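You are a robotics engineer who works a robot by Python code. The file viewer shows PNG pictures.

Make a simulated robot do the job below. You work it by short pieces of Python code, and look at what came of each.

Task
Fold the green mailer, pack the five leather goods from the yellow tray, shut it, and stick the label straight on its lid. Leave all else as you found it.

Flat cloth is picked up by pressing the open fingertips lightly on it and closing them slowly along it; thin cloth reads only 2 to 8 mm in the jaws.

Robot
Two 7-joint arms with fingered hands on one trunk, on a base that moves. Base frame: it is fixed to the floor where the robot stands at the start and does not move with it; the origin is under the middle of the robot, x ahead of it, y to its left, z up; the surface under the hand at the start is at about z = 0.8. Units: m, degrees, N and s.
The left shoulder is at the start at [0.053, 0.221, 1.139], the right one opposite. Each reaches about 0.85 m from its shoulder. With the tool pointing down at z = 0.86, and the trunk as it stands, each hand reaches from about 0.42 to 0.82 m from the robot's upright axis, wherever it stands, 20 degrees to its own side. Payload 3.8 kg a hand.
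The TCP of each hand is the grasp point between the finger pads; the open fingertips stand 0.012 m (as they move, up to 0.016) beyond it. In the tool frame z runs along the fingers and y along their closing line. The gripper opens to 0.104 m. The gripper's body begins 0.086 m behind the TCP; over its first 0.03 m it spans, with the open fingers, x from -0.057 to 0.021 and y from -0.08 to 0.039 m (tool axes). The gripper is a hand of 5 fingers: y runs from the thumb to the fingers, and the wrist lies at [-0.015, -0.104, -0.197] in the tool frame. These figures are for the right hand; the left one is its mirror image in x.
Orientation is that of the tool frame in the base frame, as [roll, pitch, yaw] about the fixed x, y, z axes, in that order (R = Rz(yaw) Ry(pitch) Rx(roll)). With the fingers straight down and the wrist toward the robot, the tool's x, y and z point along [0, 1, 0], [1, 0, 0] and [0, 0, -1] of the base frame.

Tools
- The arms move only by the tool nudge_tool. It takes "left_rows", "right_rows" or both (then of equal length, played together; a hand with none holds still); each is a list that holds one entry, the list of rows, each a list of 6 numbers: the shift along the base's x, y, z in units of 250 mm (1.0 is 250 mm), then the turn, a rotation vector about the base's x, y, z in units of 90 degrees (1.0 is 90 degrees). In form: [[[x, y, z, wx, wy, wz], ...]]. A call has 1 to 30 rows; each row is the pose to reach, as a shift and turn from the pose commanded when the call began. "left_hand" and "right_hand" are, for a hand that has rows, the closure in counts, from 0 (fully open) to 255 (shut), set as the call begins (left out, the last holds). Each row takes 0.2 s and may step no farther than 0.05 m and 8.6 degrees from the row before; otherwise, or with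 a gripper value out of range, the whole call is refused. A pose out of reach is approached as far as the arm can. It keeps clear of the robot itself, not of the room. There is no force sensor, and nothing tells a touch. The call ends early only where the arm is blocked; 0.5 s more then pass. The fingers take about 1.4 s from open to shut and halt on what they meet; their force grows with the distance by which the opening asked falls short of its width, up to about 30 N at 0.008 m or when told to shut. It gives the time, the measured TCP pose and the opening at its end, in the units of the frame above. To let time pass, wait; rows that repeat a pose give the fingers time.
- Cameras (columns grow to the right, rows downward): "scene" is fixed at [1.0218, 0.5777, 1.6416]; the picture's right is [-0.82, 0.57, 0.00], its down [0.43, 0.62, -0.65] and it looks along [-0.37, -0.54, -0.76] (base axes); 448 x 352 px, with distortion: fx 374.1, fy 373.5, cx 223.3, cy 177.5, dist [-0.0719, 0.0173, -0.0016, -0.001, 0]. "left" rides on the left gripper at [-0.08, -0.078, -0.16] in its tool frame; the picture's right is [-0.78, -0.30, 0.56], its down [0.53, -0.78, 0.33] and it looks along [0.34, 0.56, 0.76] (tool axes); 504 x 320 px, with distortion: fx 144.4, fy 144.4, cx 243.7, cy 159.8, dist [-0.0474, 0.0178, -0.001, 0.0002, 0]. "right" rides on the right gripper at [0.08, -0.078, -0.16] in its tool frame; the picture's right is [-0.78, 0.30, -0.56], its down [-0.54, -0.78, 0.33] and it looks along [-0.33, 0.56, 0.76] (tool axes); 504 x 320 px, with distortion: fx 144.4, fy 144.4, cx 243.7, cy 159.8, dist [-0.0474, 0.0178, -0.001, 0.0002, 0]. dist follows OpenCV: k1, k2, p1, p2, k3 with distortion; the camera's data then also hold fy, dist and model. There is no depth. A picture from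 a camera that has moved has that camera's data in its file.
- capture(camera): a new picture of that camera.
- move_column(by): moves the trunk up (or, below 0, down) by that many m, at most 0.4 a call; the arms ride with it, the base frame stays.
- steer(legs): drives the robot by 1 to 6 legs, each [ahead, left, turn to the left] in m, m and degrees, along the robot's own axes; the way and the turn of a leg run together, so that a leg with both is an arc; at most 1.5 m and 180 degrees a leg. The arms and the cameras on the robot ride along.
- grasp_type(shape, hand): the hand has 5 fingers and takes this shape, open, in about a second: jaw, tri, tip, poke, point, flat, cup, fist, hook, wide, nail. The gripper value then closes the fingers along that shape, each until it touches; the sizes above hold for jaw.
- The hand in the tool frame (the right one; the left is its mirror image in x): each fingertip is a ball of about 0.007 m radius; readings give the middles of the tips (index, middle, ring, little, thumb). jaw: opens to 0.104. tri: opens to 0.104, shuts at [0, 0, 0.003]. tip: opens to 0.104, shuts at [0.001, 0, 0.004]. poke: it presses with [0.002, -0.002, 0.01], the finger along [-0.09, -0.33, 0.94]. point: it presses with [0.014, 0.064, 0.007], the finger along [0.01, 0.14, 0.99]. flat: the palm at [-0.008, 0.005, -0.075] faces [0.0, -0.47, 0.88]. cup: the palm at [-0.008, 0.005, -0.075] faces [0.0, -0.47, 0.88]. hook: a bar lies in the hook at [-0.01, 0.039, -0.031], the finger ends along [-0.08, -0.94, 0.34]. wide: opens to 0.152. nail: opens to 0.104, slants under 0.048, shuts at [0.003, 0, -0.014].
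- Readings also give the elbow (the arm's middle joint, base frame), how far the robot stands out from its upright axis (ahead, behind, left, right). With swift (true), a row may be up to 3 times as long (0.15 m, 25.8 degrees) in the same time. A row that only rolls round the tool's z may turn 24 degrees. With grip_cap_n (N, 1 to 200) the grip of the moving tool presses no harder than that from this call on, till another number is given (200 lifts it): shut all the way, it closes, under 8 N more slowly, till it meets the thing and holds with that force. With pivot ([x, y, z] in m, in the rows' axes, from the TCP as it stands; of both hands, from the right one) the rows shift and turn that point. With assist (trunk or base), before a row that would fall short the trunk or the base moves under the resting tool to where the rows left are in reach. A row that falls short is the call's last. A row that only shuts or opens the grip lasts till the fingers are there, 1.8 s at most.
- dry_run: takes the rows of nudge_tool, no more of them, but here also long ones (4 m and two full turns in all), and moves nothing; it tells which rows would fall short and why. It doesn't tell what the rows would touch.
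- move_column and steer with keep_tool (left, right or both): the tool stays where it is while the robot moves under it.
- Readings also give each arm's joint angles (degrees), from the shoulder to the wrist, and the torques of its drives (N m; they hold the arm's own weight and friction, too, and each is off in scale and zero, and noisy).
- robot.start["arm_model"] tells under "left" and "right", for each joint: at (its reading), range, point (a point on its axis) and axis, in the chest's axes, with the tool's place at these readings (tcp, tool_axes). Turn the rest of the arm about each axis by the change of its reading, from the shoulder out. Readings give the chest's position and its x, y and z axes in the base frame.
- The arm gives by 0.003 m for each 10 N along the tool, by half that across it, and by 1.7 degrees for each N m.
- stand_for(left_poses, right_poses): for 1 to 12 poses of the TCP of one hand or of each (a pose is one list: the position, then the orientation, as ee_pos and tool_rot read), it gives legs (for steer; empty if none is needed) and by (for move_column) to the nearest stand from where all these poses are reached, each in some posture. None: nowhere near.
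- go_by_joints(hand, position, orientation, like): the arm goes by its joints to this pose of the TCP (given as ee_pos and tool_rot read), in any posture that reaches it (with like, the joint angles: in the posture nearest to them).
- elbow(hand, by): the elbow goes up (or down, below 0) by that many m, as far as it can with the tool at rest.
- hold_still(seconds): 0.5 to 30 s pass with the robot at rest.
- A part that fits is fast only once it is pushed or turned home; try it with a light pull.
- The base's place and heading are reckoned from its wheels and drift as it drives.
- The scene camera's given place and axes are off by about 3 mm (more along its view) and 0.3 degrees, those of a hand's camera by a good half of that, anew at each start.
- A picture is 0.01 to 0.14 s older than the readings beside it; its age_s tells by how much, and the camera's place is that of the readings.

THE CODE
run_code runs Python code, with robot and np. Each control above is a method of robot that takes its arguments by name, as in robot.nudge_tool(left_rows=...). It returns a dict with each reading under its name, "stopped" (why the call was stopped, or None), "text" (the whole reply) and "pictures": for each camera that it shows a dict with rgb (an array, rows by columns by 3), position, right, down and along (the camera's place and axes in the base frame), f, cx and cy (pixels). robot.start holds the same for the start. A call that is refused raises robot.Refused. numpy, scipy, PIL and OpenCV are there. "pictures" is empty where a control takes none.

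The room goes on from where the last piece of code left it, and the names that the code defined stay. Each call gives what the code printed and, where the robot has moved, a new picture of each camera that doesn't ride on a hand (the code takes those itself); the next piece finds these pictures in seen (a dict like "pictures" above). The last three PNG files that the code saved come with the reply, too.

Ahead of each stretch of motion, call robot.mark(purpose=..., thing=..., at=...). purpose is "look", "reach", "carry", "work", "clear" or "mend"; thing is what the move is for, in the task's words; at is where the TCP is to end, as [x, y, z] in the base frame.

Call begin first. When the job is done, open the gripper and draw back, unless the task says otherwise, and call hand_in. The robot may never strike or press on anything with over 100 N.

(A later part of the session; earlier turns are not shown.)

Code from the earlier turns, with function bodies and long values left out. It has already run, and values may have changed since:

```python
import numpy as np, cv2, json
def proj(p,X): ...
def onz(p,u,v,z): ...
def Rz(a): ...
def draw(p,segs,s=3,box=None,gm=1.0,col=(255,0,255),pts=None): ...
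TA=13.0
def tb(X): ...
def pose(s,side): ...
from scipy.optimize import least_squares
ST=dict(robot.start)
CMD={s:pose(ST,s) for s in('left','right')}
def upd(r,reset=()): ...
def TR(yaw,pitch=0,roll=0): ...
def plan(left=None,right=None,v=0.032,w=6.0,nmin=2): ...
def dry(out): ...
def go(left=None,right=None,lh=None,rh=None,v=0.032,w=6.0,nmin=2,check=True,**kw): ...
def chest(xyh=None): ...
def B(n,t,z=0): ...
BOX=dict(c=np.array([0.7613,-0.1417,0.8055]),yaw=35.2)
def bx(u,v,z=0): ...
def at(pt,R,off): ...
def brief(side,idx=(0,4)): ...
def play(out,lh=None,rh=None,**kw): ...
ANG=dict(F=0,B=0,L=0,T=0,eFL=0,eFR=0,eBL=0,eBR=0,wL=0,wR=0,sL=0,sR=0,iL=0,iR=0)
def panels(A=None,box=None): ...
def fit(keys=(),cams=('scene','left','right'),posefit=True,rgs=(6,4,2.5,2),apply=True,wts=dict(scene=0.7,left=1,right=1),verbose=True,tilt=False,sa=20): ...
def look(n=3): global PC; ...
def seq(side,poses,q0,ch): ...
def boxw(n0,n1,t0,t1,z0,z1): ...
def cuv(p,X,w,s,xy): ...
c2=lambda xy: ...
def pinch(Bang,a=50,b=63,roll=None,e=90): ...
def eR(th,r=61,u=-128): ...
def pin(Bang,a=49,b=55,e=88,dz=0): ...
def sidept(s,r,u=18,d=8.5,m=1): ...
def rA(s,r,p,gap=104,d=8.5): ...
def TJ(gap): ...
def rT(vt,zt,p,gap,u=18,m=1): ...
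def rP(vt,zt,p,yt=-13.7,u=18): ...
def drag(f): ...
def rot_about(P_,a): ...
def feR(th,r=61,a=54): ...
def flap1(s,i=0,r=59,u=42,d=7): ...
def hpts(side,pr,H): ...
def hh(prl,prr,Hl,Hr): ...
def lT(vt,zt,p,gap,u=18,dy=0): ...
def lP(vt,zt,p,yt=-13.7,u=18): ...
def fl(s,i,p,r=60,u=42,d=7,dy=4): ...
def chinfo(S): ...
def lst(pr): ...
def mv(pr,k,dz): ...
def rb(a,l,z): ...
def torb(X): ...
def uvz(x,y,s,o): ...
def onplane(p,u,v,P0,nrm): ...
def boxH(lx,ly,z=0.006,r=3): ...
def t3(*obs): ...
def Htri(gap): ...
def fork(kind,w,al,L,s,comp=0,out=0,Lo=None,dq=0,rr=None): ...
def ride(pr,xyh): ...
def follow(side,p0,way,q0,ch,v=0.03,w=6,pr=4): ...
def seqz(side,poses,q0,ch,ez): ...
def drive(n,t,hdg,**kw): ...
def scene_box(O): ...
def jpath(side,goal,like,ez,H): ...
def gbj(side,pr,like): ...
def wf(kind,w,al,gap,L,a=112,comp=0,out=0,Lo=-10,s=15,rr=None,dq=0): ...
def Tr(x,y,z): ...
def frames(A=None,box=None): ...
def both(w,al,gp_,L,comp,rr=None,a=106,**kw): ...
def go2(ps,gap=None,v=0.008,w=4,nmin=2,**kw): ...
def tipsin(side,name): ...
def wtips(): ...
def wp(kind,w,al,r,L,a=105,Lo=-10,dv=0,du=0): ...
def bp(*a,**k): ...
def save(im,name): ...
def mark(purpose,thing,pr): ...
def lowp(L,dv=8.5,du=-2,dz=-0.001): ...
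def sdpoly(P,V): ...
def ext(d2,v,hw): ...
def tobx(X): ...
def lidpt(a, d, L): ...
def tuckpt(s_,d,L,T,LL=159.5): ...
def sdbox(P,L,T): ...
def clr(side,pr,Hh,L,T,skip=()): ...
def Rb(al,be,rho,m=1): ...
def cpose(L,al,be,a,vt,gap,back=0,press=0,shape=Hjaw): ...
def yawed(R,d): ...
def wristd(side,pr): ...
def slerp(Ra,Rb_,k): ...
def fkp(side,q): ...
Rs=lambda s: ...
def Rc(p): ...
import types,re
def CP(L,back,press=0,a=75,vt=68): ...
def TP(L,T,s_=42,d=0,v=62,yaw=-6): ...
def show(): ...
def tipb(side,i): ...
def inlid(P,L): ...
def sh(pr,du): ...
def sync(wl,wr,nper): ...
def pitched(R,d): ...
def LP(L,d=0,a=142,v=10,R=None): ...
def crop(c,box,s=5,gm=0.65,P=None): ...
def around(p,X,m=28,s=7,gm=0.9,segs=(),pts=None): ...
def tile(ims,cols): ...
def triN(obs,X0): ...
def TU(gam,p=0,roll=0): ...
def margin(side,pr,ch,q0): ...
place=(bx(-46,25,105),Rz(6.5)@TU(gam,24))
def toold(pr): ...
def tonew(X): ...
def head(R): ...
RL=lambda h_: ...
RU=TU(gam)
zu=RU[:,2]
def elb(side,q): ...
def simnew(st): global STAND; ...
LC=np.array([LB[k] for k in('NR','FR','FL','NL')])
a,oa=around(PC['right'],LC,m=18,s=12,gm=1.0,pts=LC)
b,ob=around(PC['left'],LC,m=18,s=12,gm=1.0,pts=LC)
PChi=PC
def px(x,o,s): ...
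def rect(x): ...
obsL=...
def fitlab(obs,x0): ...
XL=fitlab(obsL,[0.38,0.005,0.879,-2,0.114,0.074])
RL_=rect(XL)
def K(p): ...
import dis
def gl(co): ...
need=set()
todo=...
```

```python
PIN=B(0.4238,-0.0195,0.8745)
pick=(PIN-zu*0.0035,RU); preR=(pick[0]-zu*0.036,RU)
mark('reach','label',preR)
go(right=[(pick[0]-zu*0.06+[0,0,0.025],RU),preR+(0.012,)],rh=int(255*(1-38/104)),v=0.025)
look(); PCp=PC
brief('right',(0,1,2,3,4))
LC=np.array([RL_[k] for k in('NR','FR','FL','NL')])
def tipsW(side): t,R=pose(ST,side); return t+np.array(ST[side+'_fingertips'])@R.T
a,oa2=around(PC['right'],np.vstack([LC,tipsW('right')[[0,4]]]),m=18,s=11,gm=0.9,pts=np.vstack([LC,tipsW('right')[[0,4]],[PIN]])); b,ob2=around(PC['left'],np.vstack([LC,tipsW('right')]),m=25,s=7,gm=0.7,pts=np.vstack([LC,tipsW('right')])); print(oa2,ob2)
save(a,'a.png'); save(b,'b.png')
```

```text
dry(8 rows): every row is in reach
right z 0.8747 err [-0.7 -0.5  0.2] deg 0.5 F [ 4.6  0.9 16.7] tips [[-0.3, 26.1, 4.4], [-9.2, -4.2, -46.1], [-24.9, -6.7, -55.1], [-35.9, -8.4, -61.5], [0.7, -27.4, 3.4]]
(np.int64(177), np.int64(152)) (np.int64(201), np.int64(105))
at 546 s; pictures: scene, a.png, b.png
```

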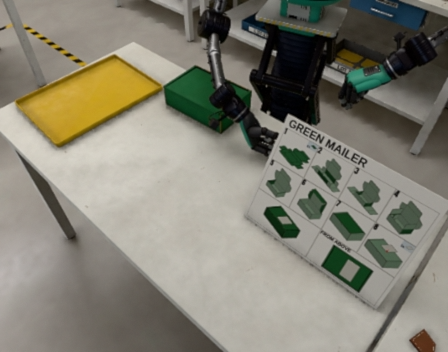

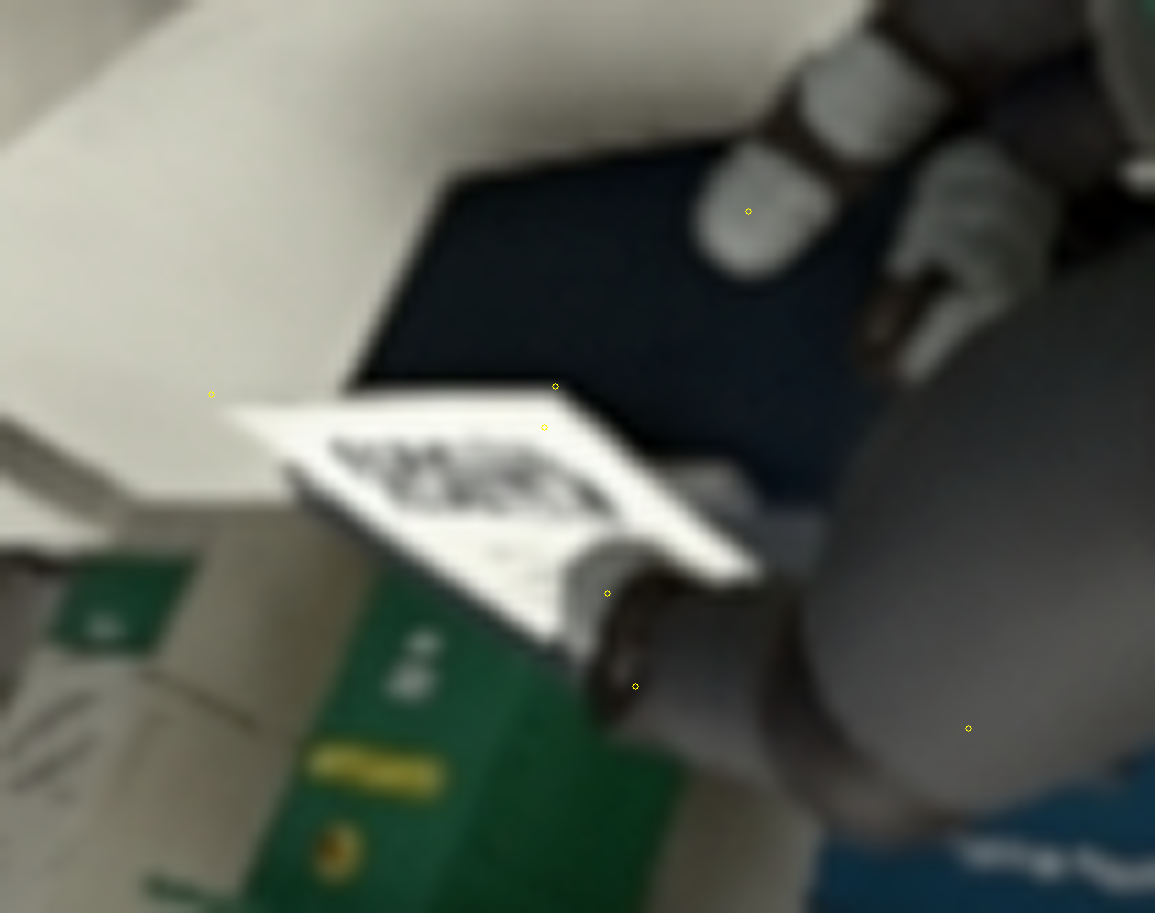

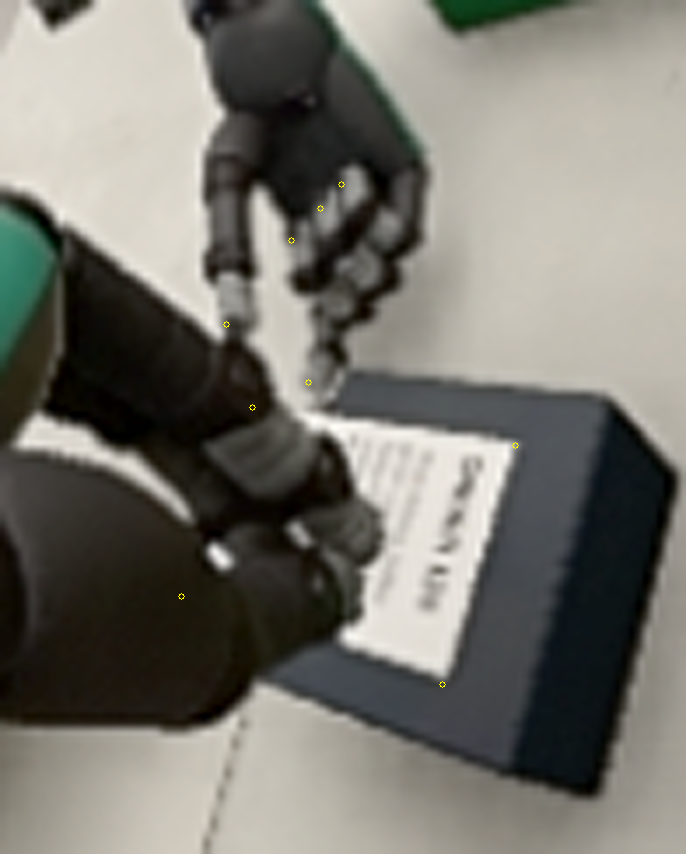

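```python
obsR=obsL[:4]+[(PCp['right'],'FR',px((558,393),oa2,11),1.2),(PCp['right'],'FL',px((218,407),oa2,11),0.7)]
XL=fitlab(obsR,XL); RL_=rect(XL); print({k:tb(v) for k,v in RL_.items()})
X,e=triN([(PChi['right'],px((508,212),oa,12)),(PCp['right'],px((558,393),oa2,11))],RL_['FR']); print('FR',tb(X),e)
X,e=triN([(PChi['right'],px((632,287),oa,12)),(PCp['right'],px((735,461),oa2,11))],RL_['FR']); print('bar',tb(X),e)
for x in((655,461),(735,461),(760,508),(820,508)): print(tb(onz(PCp['right'],*px(x,oa2,11),XL[2]-0.001)))
```

```text
[ 0.3798  0.0088  0.8762 -3.6834  0.1145  0.0768] [ 0.  -0.4  0.2  0.9  0.2  0.   0.7 -0.9 -0.2  0.2 -0.5 -0.5  0.1  0.6]
{'NR': array([ 0.3202, -0.0258,  0.8762]), 'FR': array([ 0.4345, -0.0332,  0.8762]), 'FL': array([0.4394, 0.0435, 0.8762]), 'NL': array([0.3251, 0.0508, 0.8762])}
FR [ 0.4376 -0.0369  0.8778] 0.30368639387427265
bar [ 0.4096 -0.0422  0.8725] 0.5907800635654326
[ 0.4149 -0.0338  0.8752]
[ 0.4144 -0.0479  0.8752]
[ 0.4011 -0.0421  0.8752]
[ 0.4011 -0.0527  0.8752]
at 546 s; pictures: none, as the robot has not moved
```

```python
PIN=B(0.425,-0.0215,0.877); pick=(PIN-zu*0.004,RU)
mark('reach','label',pick)
go(right=[pick],v=0.009)
brief('right',(0,4))
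r=upd(robot.nudge_tool(right_rows=[[[0]*6]],right_hand=255,grip_cap_n=10)); print(r['stopped'],ST['right_finger_gap'])
look(); PCg=PC
brief('right',(0,4))
LC=np.array([RL_[k] for k in('NR','FR','FL','NL')])
a,oa3=around(PC['right'],np.vstack([LC,tipsW('right')[[0,4]]]),m=22,s=10,gm=0.9,pts=np.vstack([LC,tipsW('right')[[0,4]]])); b,ob3=around(PC['left'],np.vstack([LC,tipsW('right')]),m=25,s=7,gm=0.7,pts=np.vstack([LC,tipsW('right')])); print(oa3,ob3)
save(a,'a.png'); save(b,'b.png')
```

```text
dry(5 rows): every row is in reach
right z 0.8780 err [-0.1 -0.5  1. ] deg 0.3 F [ 3.4 -0.6 17.2] tips [[-0.3, 26.1, 4.4], [0.7, -27.4, 3.4]]
None 0.0015
right z 0.8776 err [-0.6 -0.6  0.6] deg 0.2 F [ 5.   3.4 16.1] tips [[1.5, 3.8, 4.7], [0.3, -9.1, 2.2]]
(np.int64(181), np.int64(159)) (np.int64(200), np.int64(114))
at 551 s; pictures: scene, a.png, b.png
```

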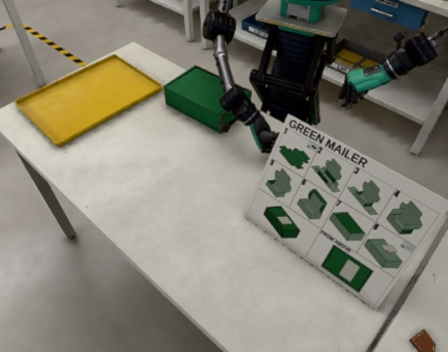

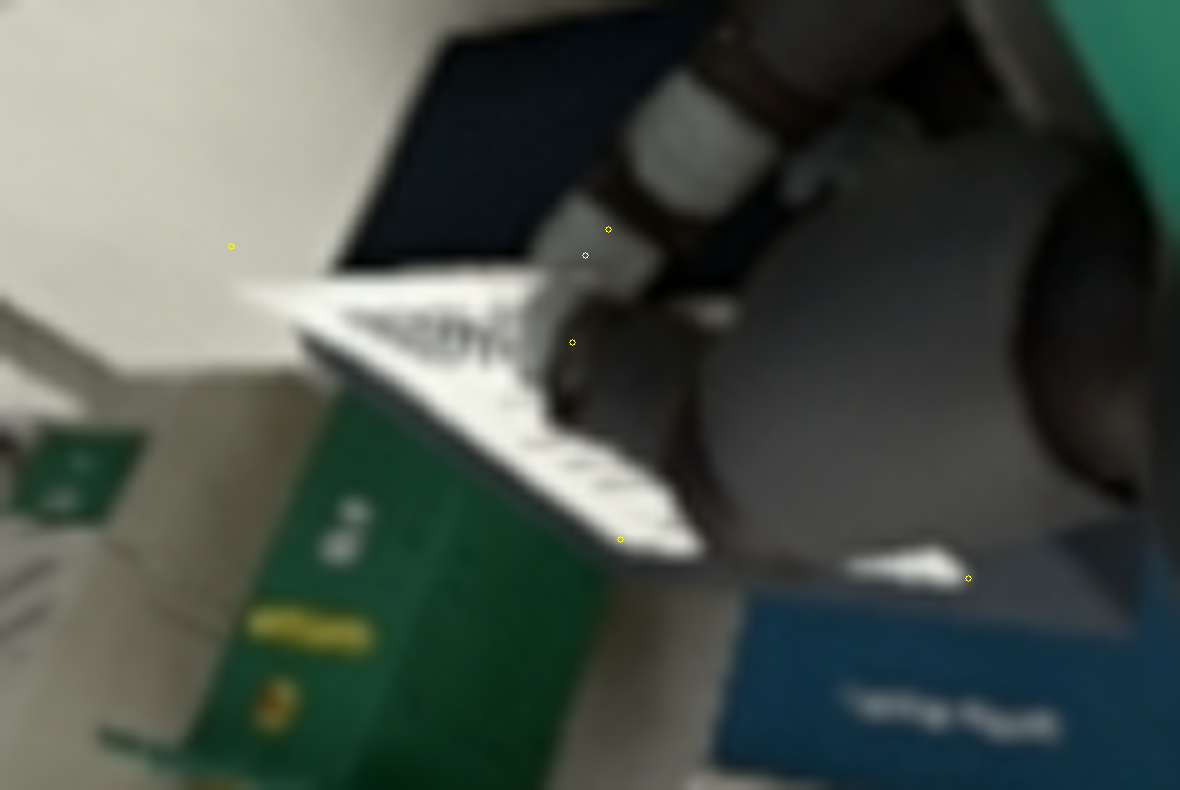

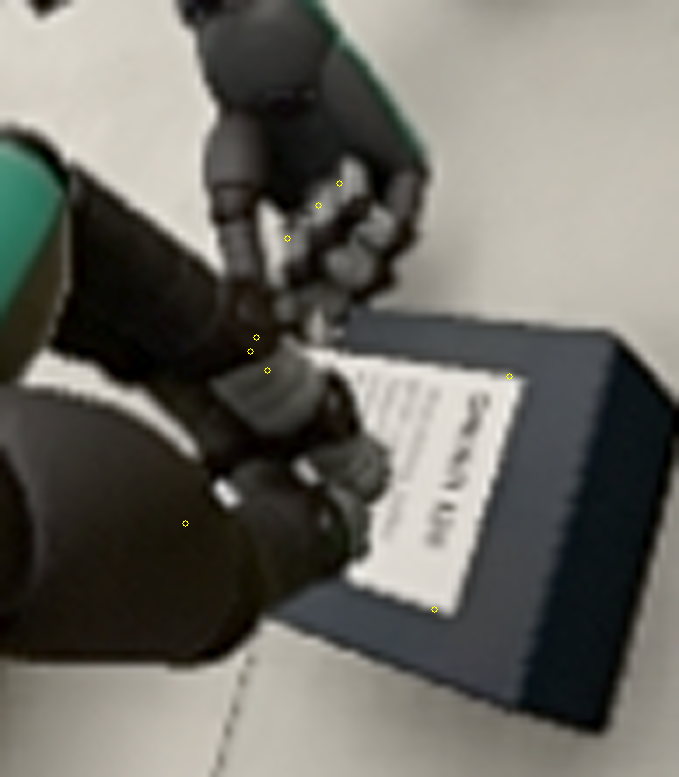

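```python
p1=(pick[0]+B(0.007,0,0.014),RU)
mark('carry','label',place)
go(right=[p1],v=0.004,check=False)
look(); PC1=PC
brief('right',(0,4)); print(ST['right_finger_gap'])
def labshow(X):
    a,o1=around(PC['right'],np.vstack([X,tipsW('right')[[0,4]]]),m=25,s=9,gm=0.9,pts=X); b,o2=around(PC['left'],np.vstack([X,tipsW('right')]),m=28,s=7,gm=0.7,pts=X); print(o1,o2)
    save(a,'a.png'); save(b,'b.png'); return o1,o2
oo=labshow(LC)
```

```text
right z 0.8920 err [-0.2  0.2  1. ] deg 0.4 F [ 4.5  3.1 16.7] tips [[2.2, 2.1, 2.5], [0.6, -8.1, 2.1]]
0.0007
(np.int64(186), np.int64(150)) (np.int64(197), np.int64(107))
at 553 s; pictures: scene, a.png, b.png
```

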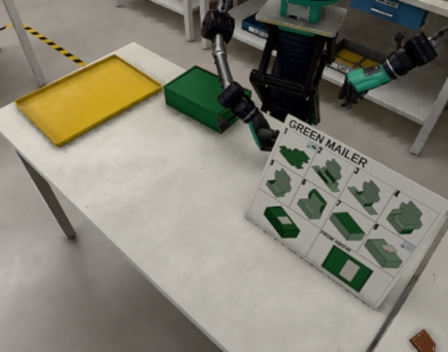

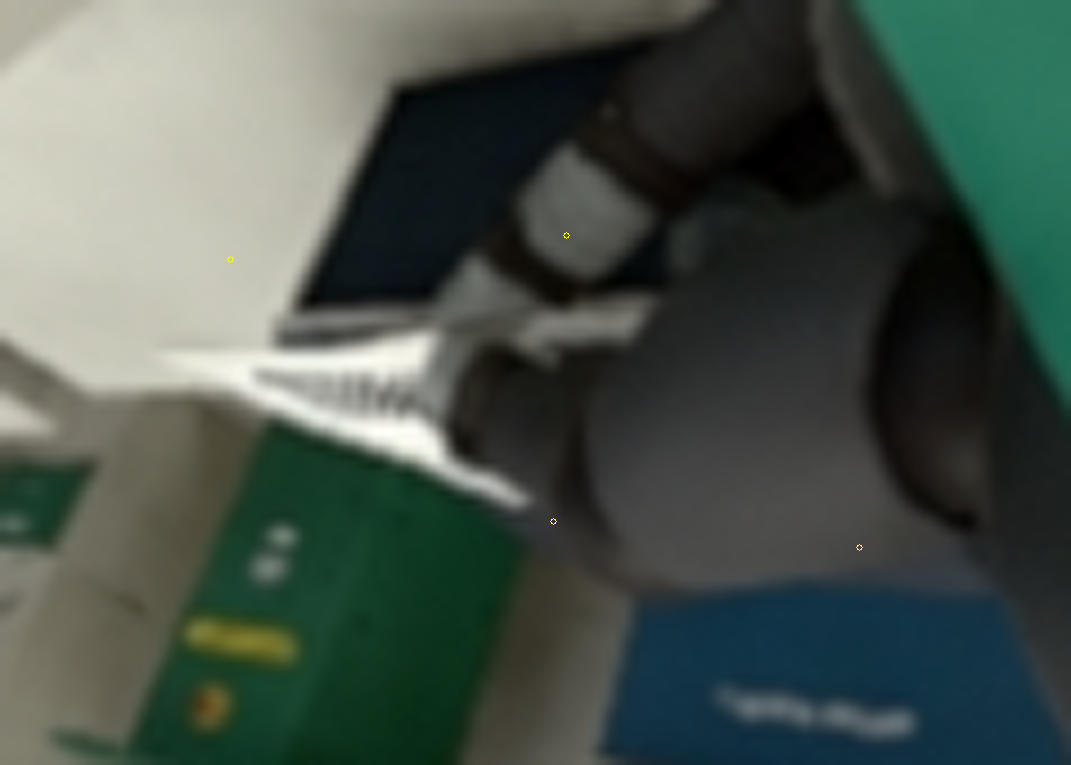

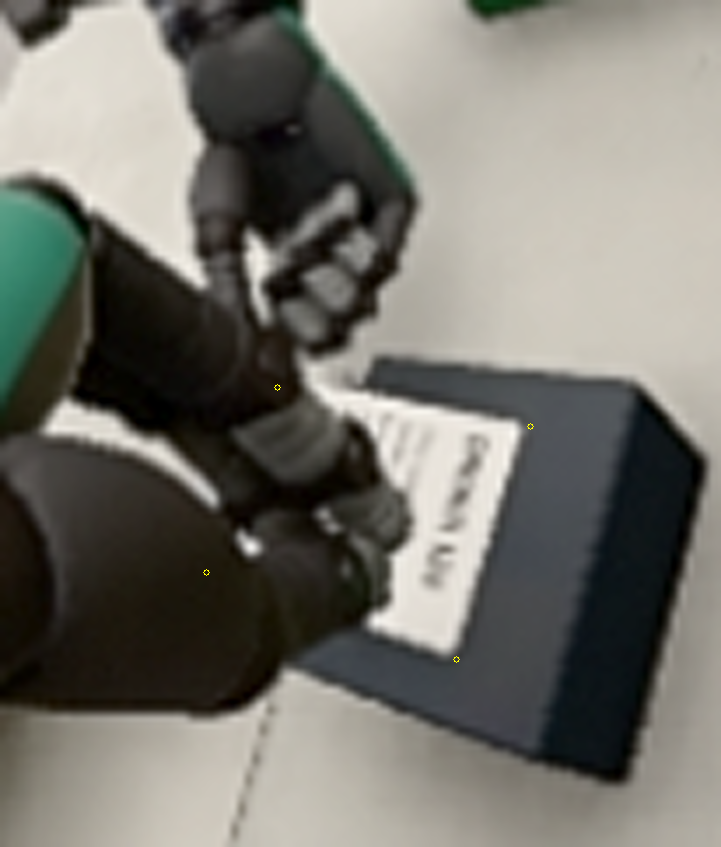

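```python
p2=(pick[0]+B(0.010,-0.004,0.040),RU); p3=(pick[0]+B(0.010,-0.030,0.075),RU)
go(right=[p2,p3],v=0.009)
look(); PC2=PC
brief('right',(0,4)); print(ST['right_finger_gap'])
oo=labshow(LC+(p3[0]-pick[0]))
save(crop('scene',(200,70,320,180),8,0.8),'s.png')
```

```text
dry(9 rows): every row is in reach
right z 0.9525 err [-0.8 -0.7  0.5] deg 0.2 F [ 3.7 -1.4 17.7] tips [[2.2, 2.1, 2.5], [0.6, -8.1, 2.1]]
0.0
(np.int64(178), np.int64(156)) (np.int64(178), np.int64(84))
at 558 s; pictures: scene, a.png, b.png, s.png
```

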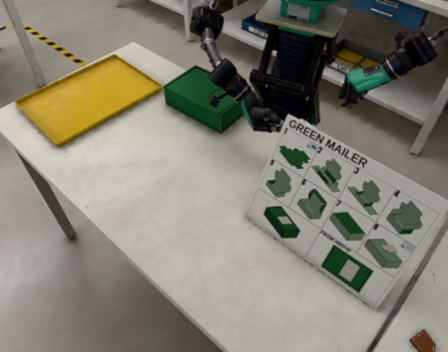

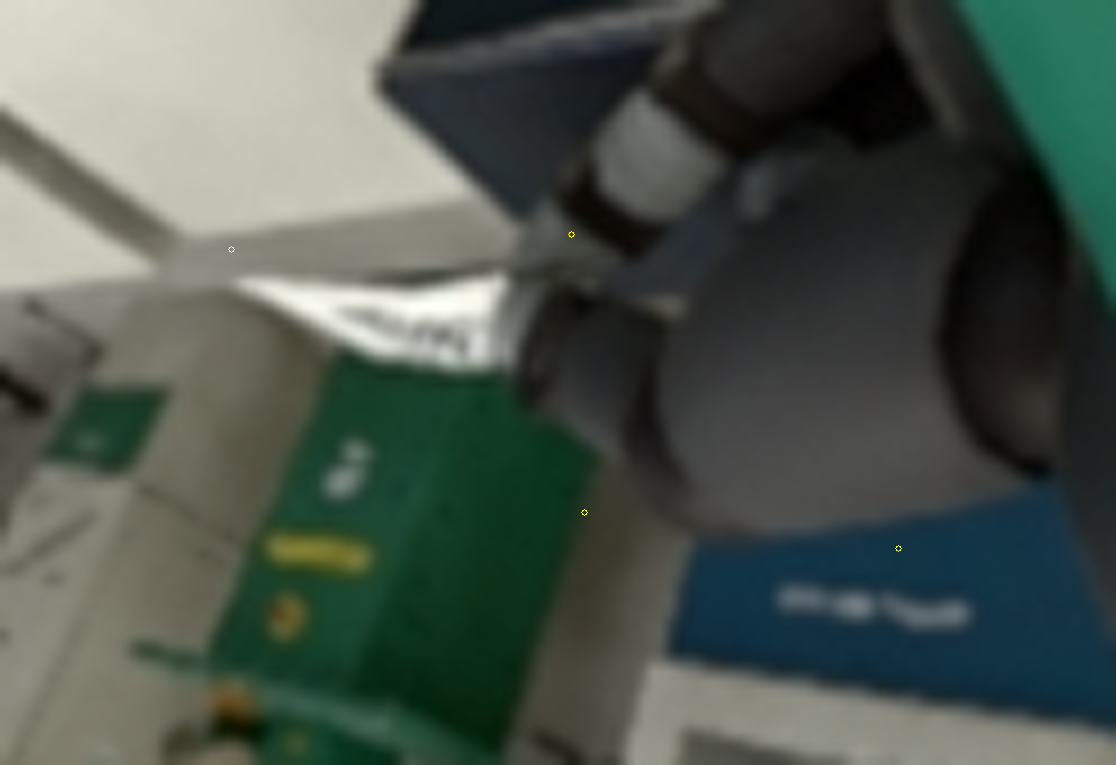

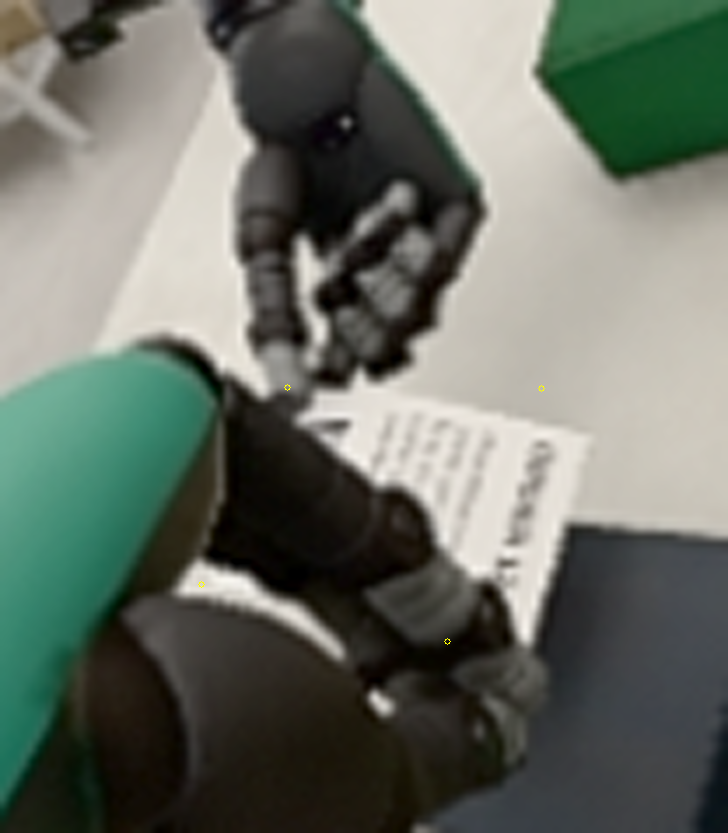

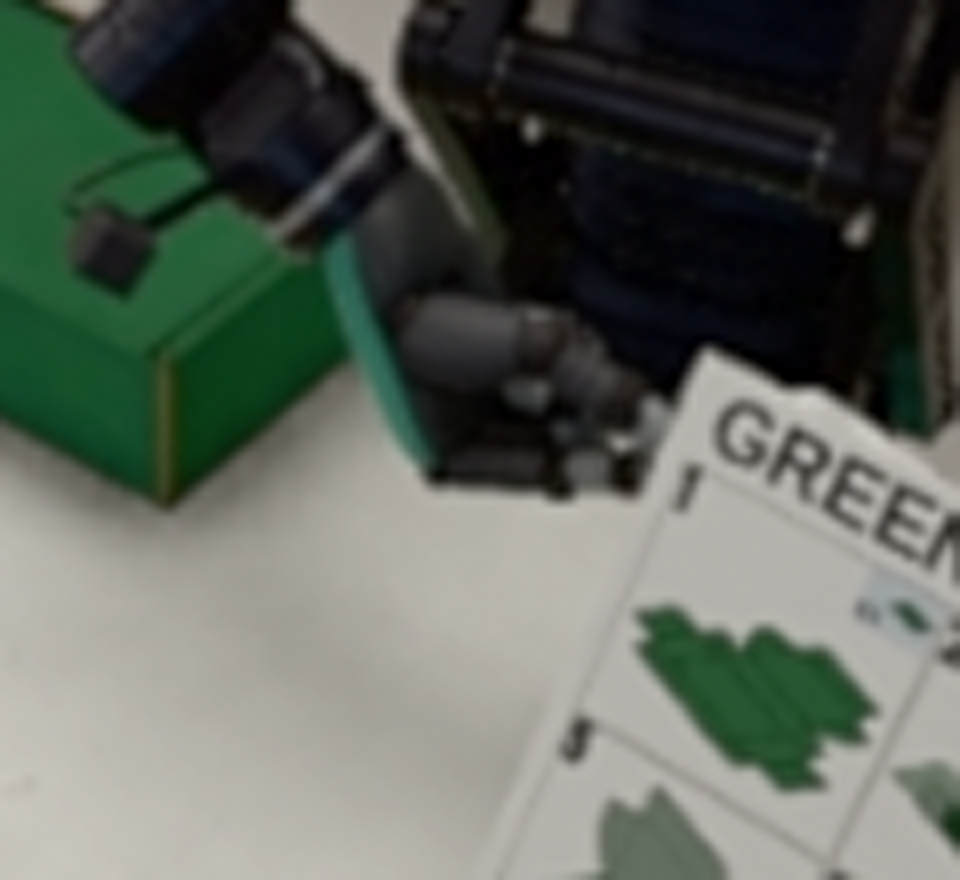

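```python
RU2=Rz(8)@RU
hov=(bx(-46,26,170),RU2)
wr=[(B(0.44,-0.16,0.978),Rz(2)@RU),hov]
Lhov=(bx(10,-135,175),TR(TA-68,6))
wl=[(B(0.33,-0.07,1.01),TR(TA-58,6)),Lhov]
out=plan(wl,wr,0.022,5,2)
for a,b in list(zip(out['left'],out['right']))[::3]: print(tb(a[0]).round(3),tb(b[0]).round(3))
if dry(out):
    mark('carry','label',place)
    play(out)
    look(); PC3=PC
    brief('right',(0,4)); print(ST['right_joint angles'],ST['left_joint angles'],tb(np.array(ST['right_elbow'])))
    bxs=[np.vstack([P,P[:1]]) for n,P in panels().items() if n in('L','F','B','sL','sR')]
    save(draw(PC['left'],bxs,3.5,(120,0,420,220),0.8),'l.png'); save(draw(PC['right'],bxs,3.5,(150,60,450,280),0.8),'r.png'); save(draw(PC['scene'],bxs,8,(145,30,275,140),0.9),'s.png')
```

```text
[0.287 0.04  1.002] [ 0.437 -0.065  0.955]
[ 0.31  -0.012  1.008] [ 0.439 -0.127  0.974]
[ 0.329 -0.065  1.01 ] [ 0.44  -0.188  0.978]
[ 0.342 -0.118  1.008] [ 0.44  -0.251  0.978]
[ 0.353 -0.173  1.001] [ 0.439 -0.314  0.977]
[ 0.361 -0.228  0.99 ] [ 0.437 -0.377  0.975]
[ 0.364 -0.275  0.978] [ 0.434 -0.431  0.973]
dry(19 rows): every row is in reach
right z 0.9737 err [-1.9  0.3  0.7] deg 0.5 F [  2.3 -19.6  23.9] tips [[2.2, 2.1, 2.5], [1.2, -8.1, 1.8]]
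[1.2, 56.6, -5.7, 97.6, 109.3, -86.6, 90.9] [39.6, 25.9, -52.8, 113.8, 64.4, -71.9, -22.0] [ 0.1966 -0.7475  1.1037]
at 566 s; pictures: scene, l.png, r.png, s.png
```

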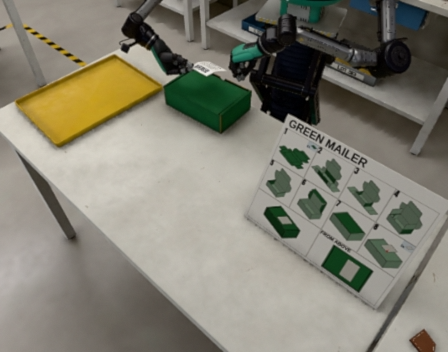

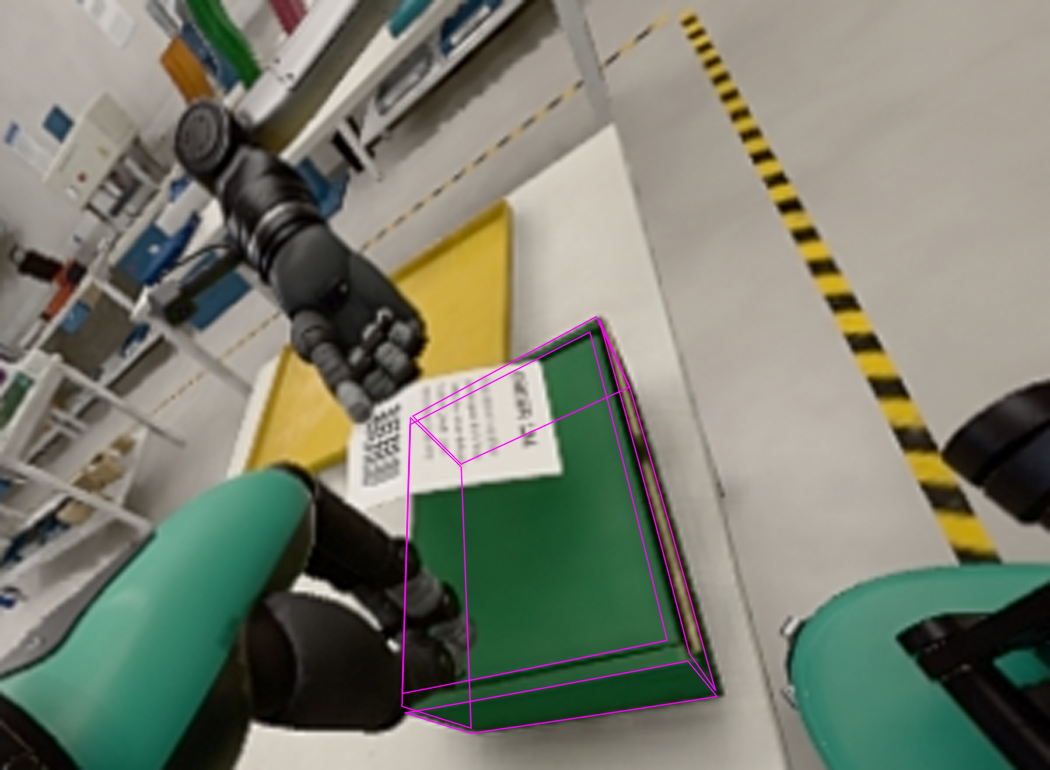

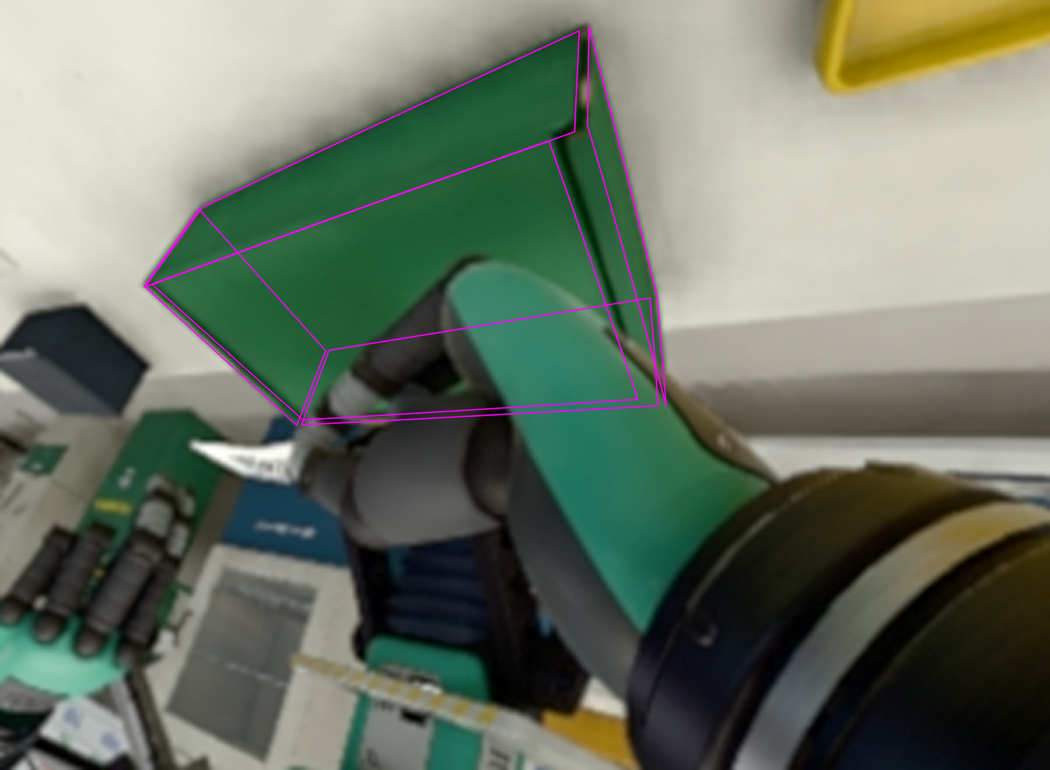

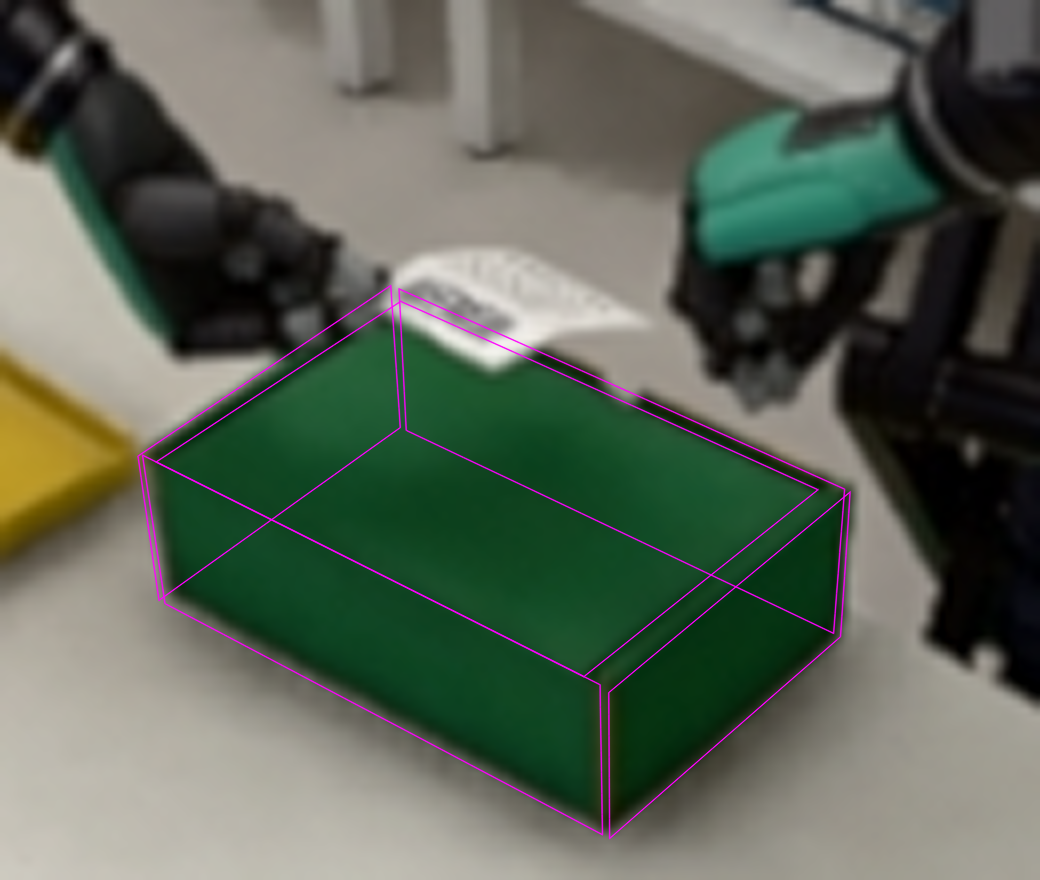

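```python
ANG.update(L=91.5,T=90)
fit([],wts=dict(scene=0.7,left=1,right=1))
save(crop('left',(210,90,295,155),13,1.0),'l.png'); save(crop('scene',(188,54,234,84),22,1.0),'s.png'); save(crop('right',(195,172,255,210),16,1.0),'r.png')
```

```text
fit tbl [ 0.3869 -0.4086  0.803 ] psi 184.99 pitch 0.0 roll 0.0 {} n [172, 65, 138] med px 0.77
at 566 s; pictures: l.png, s.png, r.png
```

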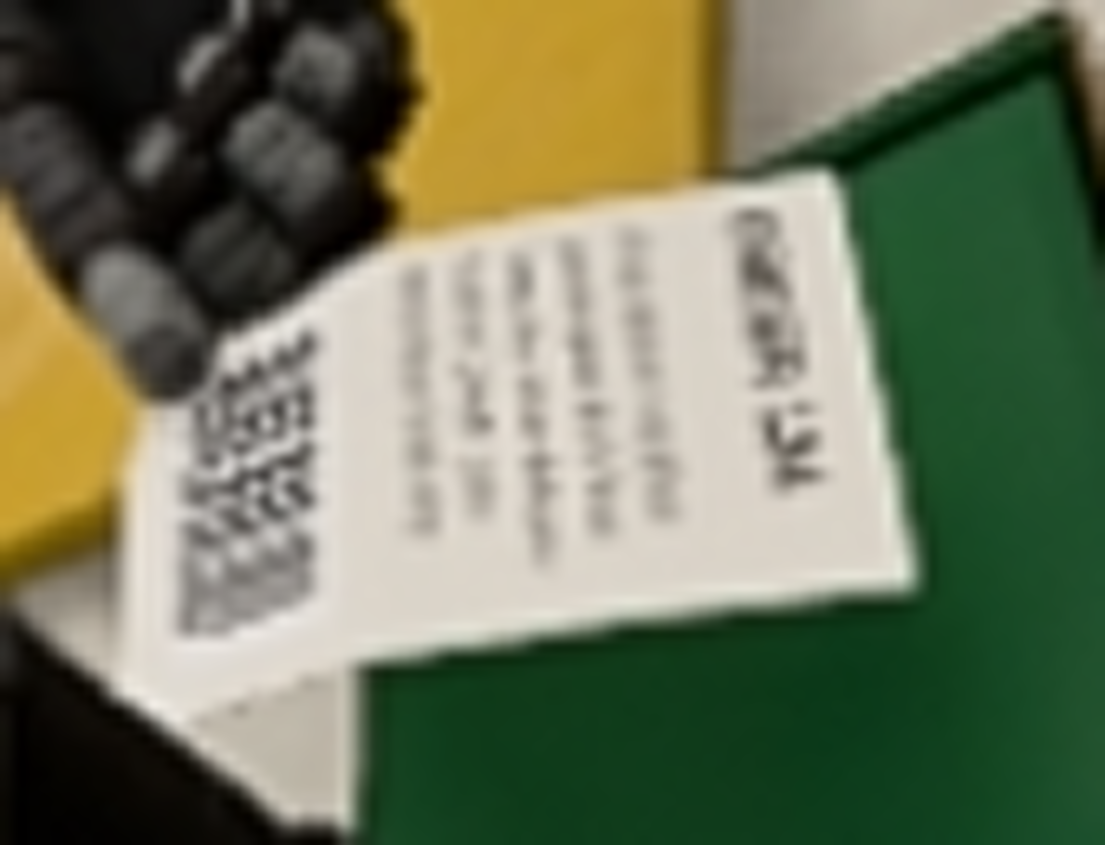

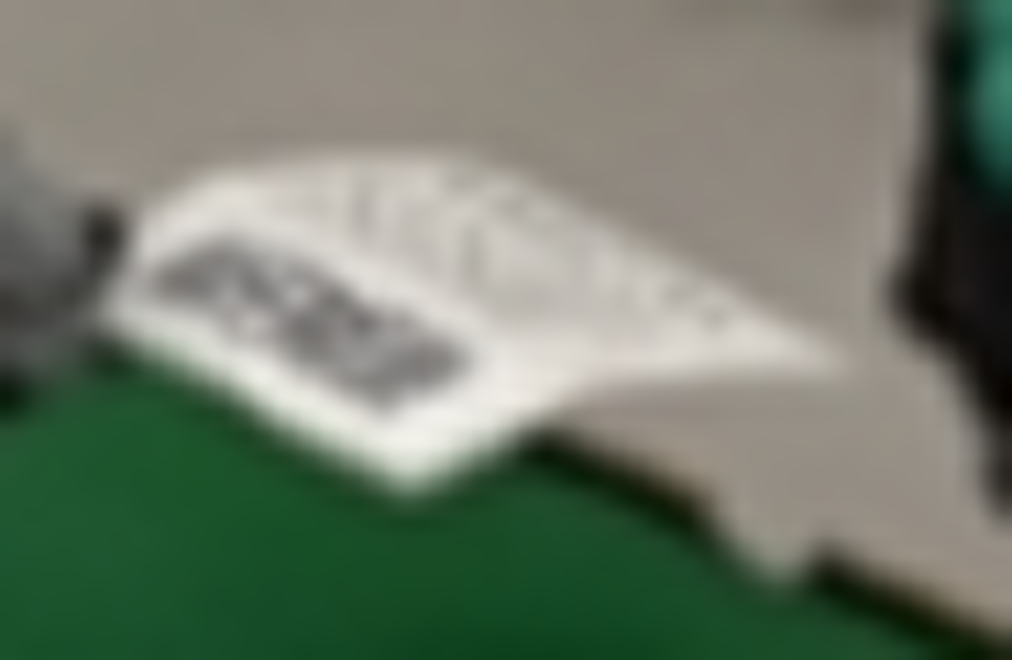

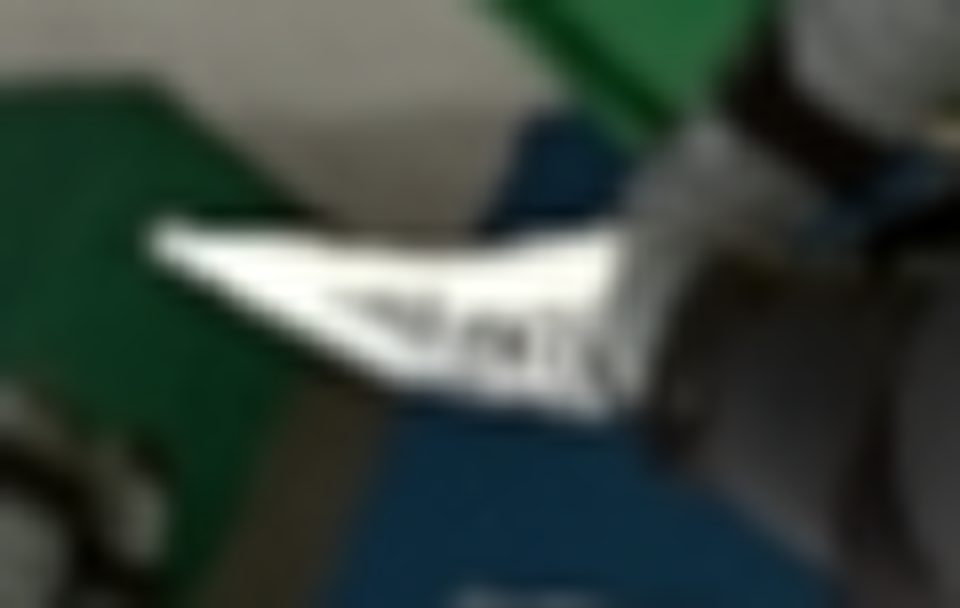

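```python
def percam(cams=('scene','left','right')):
    B0=dict(BOX); o={}
    for c in cams:
        fit([],cams=(c,),wts=dict(scene=1,left=1,right=1)); o[c]=dict(BOX); BOX.update(B0)
    return o
def projb(c,Pb,BB,P=None): return proj((P or PC)[c],BB[c]['c']+np.atleast_2d(Pb)@Rz(BB[c]['yaw']).T/1000)
def trib(obs,BB,x0=(0,0,130),P=None):
    s=least_squares(lambda X:np.concatenate([projb(c,X,BB,P)[0]-uv for c,uv in obs]),x0); return s.x.round(1),s.fun.round(1)
BB=percam()
ol,os_,or_=(210,90),(188,54),(195,172)
C={}
C['NR']=trib([('left',px((835,168),ol,13)),('scene',px((470,152),os_,22))],BB)
C['NL']=trib([('left',px((922,590),ol,13)),('scene',px((860,375),os_,22))],BB)
C['FL']=trib([('left',px((95,750),ol,13)),('scene',px((410,503),os_,22)),('right',px((125,220),or_,16))],BB)
print(C,np.linalg.norm(C['NR'][0]-C['NL'][0]),np.linalg.norm(C['FL'][0]-C['NL'][0]))
print([tipb('right',i).round(1) for i in (0,4)],tobx(pose(ST,'right')[0]))
```

```text
fit tbl [ 0.3813 -0.4104  0.803 ] psi 183.75 pitch 0.0 roll 0.0 {} n [162] med px 0.45
fit tbl [ 0.3825 -0.4066  0.803 ] psi 186.01 pitch 0.0 roll 0.0 {} n [77] med px 0.61
fit tbl [ 0.3874 -0.4091  0.803 ] psi 184.94 pitch 0.0 roll 0.0 {} n [139] med px 0.21
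{'NR': (array([ 54.9,  32.4, 141.6]), array([-0.1, -0.2,  0.2,  0.4])), 'NL': (array([ 53.5, -44. , 135.5]), array([-0., -0.,  0.,  0.])), 'FL': (array([-53.7, -45.2, 173. ]), array([ 0.8,  0.4, -0.9, -0.8, -0.5,  0.1]))} 76.65591953658895 113.57609783752918
[array([-44.1,  22.1, 168.6]), array([-43.4,  23.2, 178.8])] [-42.84   25.222 170.7  ]
at 566 s; pictures: none, as the robot has not moved
```

```python
def bxc(c,u,v,z): return BB[c]['c']+Rz(BB[c]['yaw'])@np.array([u,v,z])/1000
layR=(CMD['right'][0]+bx(7,6,-45)-bx(0,0),RU2)
print(tobx(layR[0]),clr('right',layR,Htri(0),90.5,90))
def LPIN(u,v,z,yaw=-58,pitch=4):
    R=TR(TA+yaw,pitch); return at((bxc('left',u,v,z)+bx(u,v,z))/2,R,np.array([-0.0005,0.0033,0.004]))
for yaw in (-68,-55,-42):
    pr=LPIN(38,2,82,yaw); print(yaw,hh(pr,layR,Htri(0),Htri(0)),tobx(hpts('left',pr,Htri(0))[0][[11,23]]).round(0).tolist())
    o=plan([LPIN(38,2,130,yaw),pr,LPIN(45,33,82,yaw),LPIN(-50,33,84,yaw)],None,0.03,6,2); dry(o); print(seq('left',o['left'],ST['left_joint angles'],chest())[0][[len(o['left'])*2//3,-1]].round(0))
```

```text
[-37.5604  32.0887 125.    ] {'body': (4.7, 'm1.0'), 'lid': (4.0, 'm1.0'), 'tuck': (83.3, 'l1.0'), 'table': (85.2, 'm1.0')}
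-68 (np.float64(25.8), 'r1.0', 'm3.0') [[47.0, 7.0, 82.0], [30.0, 2.0, 82.0]]
dry(12 rows): every row is in reach
[[ 36.   3. -70.  95.  42. -62. -12.]
 [ 44.  -5. -65.  75.  52. -60. -25.]]
-55 (np.float64(28.5), 'r1.0', 'm3.0') [[45.0, 9.0, 82.0], [30.0, -0.0, 82.0]]
dry(12 rows): every row is in reach
[[ 33.   3. -71.  99.  28. -64.   4.]
 [ 41.  -4. -66.  81.  38. -59.  -7.]]
-42 (np.float64(31.4), 'm1.0', 'm3.0') [[43.0, 10.0, 82.0], [30.0, -2.0, 82.0]]
dry(12 rows): every row is in reach
[[ 29.   2. -72. 101.  14. -68.  19.]
 [ 37.  -4. -66.  84.  24. -62.  10.]]
at 571 s; pictures: scene
```

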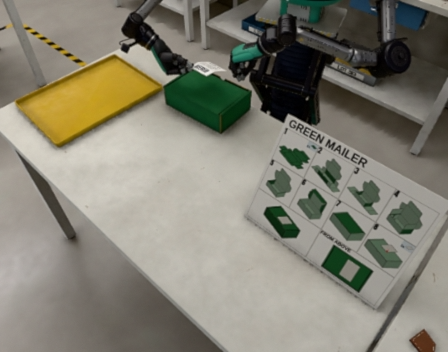

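```python
for yaw in (-15,0):
    pr=LPIN(45,2,82,yaw); print(yaw,hh(pr,layR,Htri(0),Htri(0)),tobx(hpts('left',pr,Htri(0))[0][[11,23]]).round(0).tolist())
    o=plan([LPIN(45,2,130,yaw),pr,LPIN(-55,2,84,yaw),LPIN(-55,28,84,yaw),LPIN(48,28,82,yaw)],None,0.03,6,2); dry(o); print(seq('left',o['left'],ST['left_joint angles'],chest())[0][[len(o['left'])//2,-1]].round(0),o['left'].__len__())
print(ST['left_fingertips'])
```

```text
-15 (np.float64(40.5), 'm1.0', 'm3.0') [[46.0, 10.0, 82.0], [40.0, -6.0, 82.0]]
dry(20 rows): every row is in reach
[[ 24.   2. -75. 108.  -7. -82.  45.]
 [ 24.  -2. -77. 102.  -9. -81.  47.]] 20
0 (np.float64(40.6), 'i1.0', 'm3.0') [[44.0, 10.0, 82.0], [42.0, -8.0, 82.0]]
dry(22 rows): every row is in reach
[[ 24.  -5. -75. 108. -15. -96.  55.]
 [ 22.  -7. -78.  98. -17. -89.  60.]] 22
[[-0.0094, 0.0032, 0.0041], [0.0074, 0.0039, 0.0039], [0.0251, -0.0039, -0.0663], [0.0372, -0.0057, -0.0704], [0.0005, -0.0036, 0.0027]]
at 575 s; pictures: scene
```

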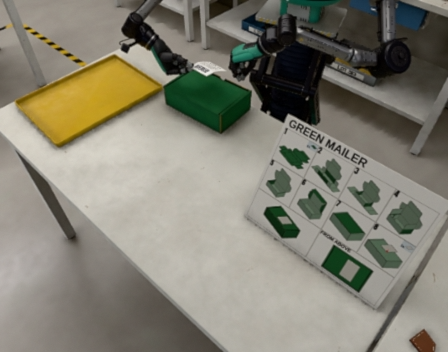

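```python
layR=(layR[0]+[0,0,0.001],RU2)
wl=[LPIN(38,-55,168,-25,4),LPIN(44,3,124,1,3)]
out=plan(wl,[layR],0.018,7,2)
if dry(out):
    mark('carry','label',layR)
    play(out)
    look(); PC4=PC
    brief('right',(0,4)); brief('left',(0,1,4))
    BB=percam()
    bxs=[np.vstack([P,P[:1]]) for n,P in panels().items() if n in('L',)]
    save(draw(PC['left'],bxs,4.5,(140,60,380,260),0.8),'l.png'); save(draw(PC['right'],bxs,5,(160,120,360,260),0.8),'r.png'); save(draw(PC['scene'],bxs,11,(160,40,260,120),0.9),'s.png')
```

```text
dry(12 rows): every row is in reach
right z 0.9286 err [ 0.4 -1.3 -0.4] deg 0.4 F [  1.4 -21.2  25.1] tips [[2.2, 2.1, 2.5], [1.2, -8.1, 1.8]]
left z 0.9327 err [-0.  -0.3  1.9] deg 0.2 F [ 0.1 -0.  21.5] tips [[-9.4, 3.2, 4.1], [7.4, 3.9, 3.9], [0.5, -3.6, 2.7]]
fit tbl [ 0.3815 -0.4087  0.803 ] psi 184.30 pitch 0.0 roll 0.0 {} n [169] med px 0.41
fit tbl [ 0.3833 -0.4105  0.803 ] psi 184.80 pitch 0.0 roll 0.0 {} n [82] med px 0.13
fit tbl [ 0.3873 -0.4087  0.803 ] psi 184.91 pitch 0.0 roll 0.0 {} n [115] med px 0.26
at 581 s; pictures: scene, l.png, r.png, s.png
```

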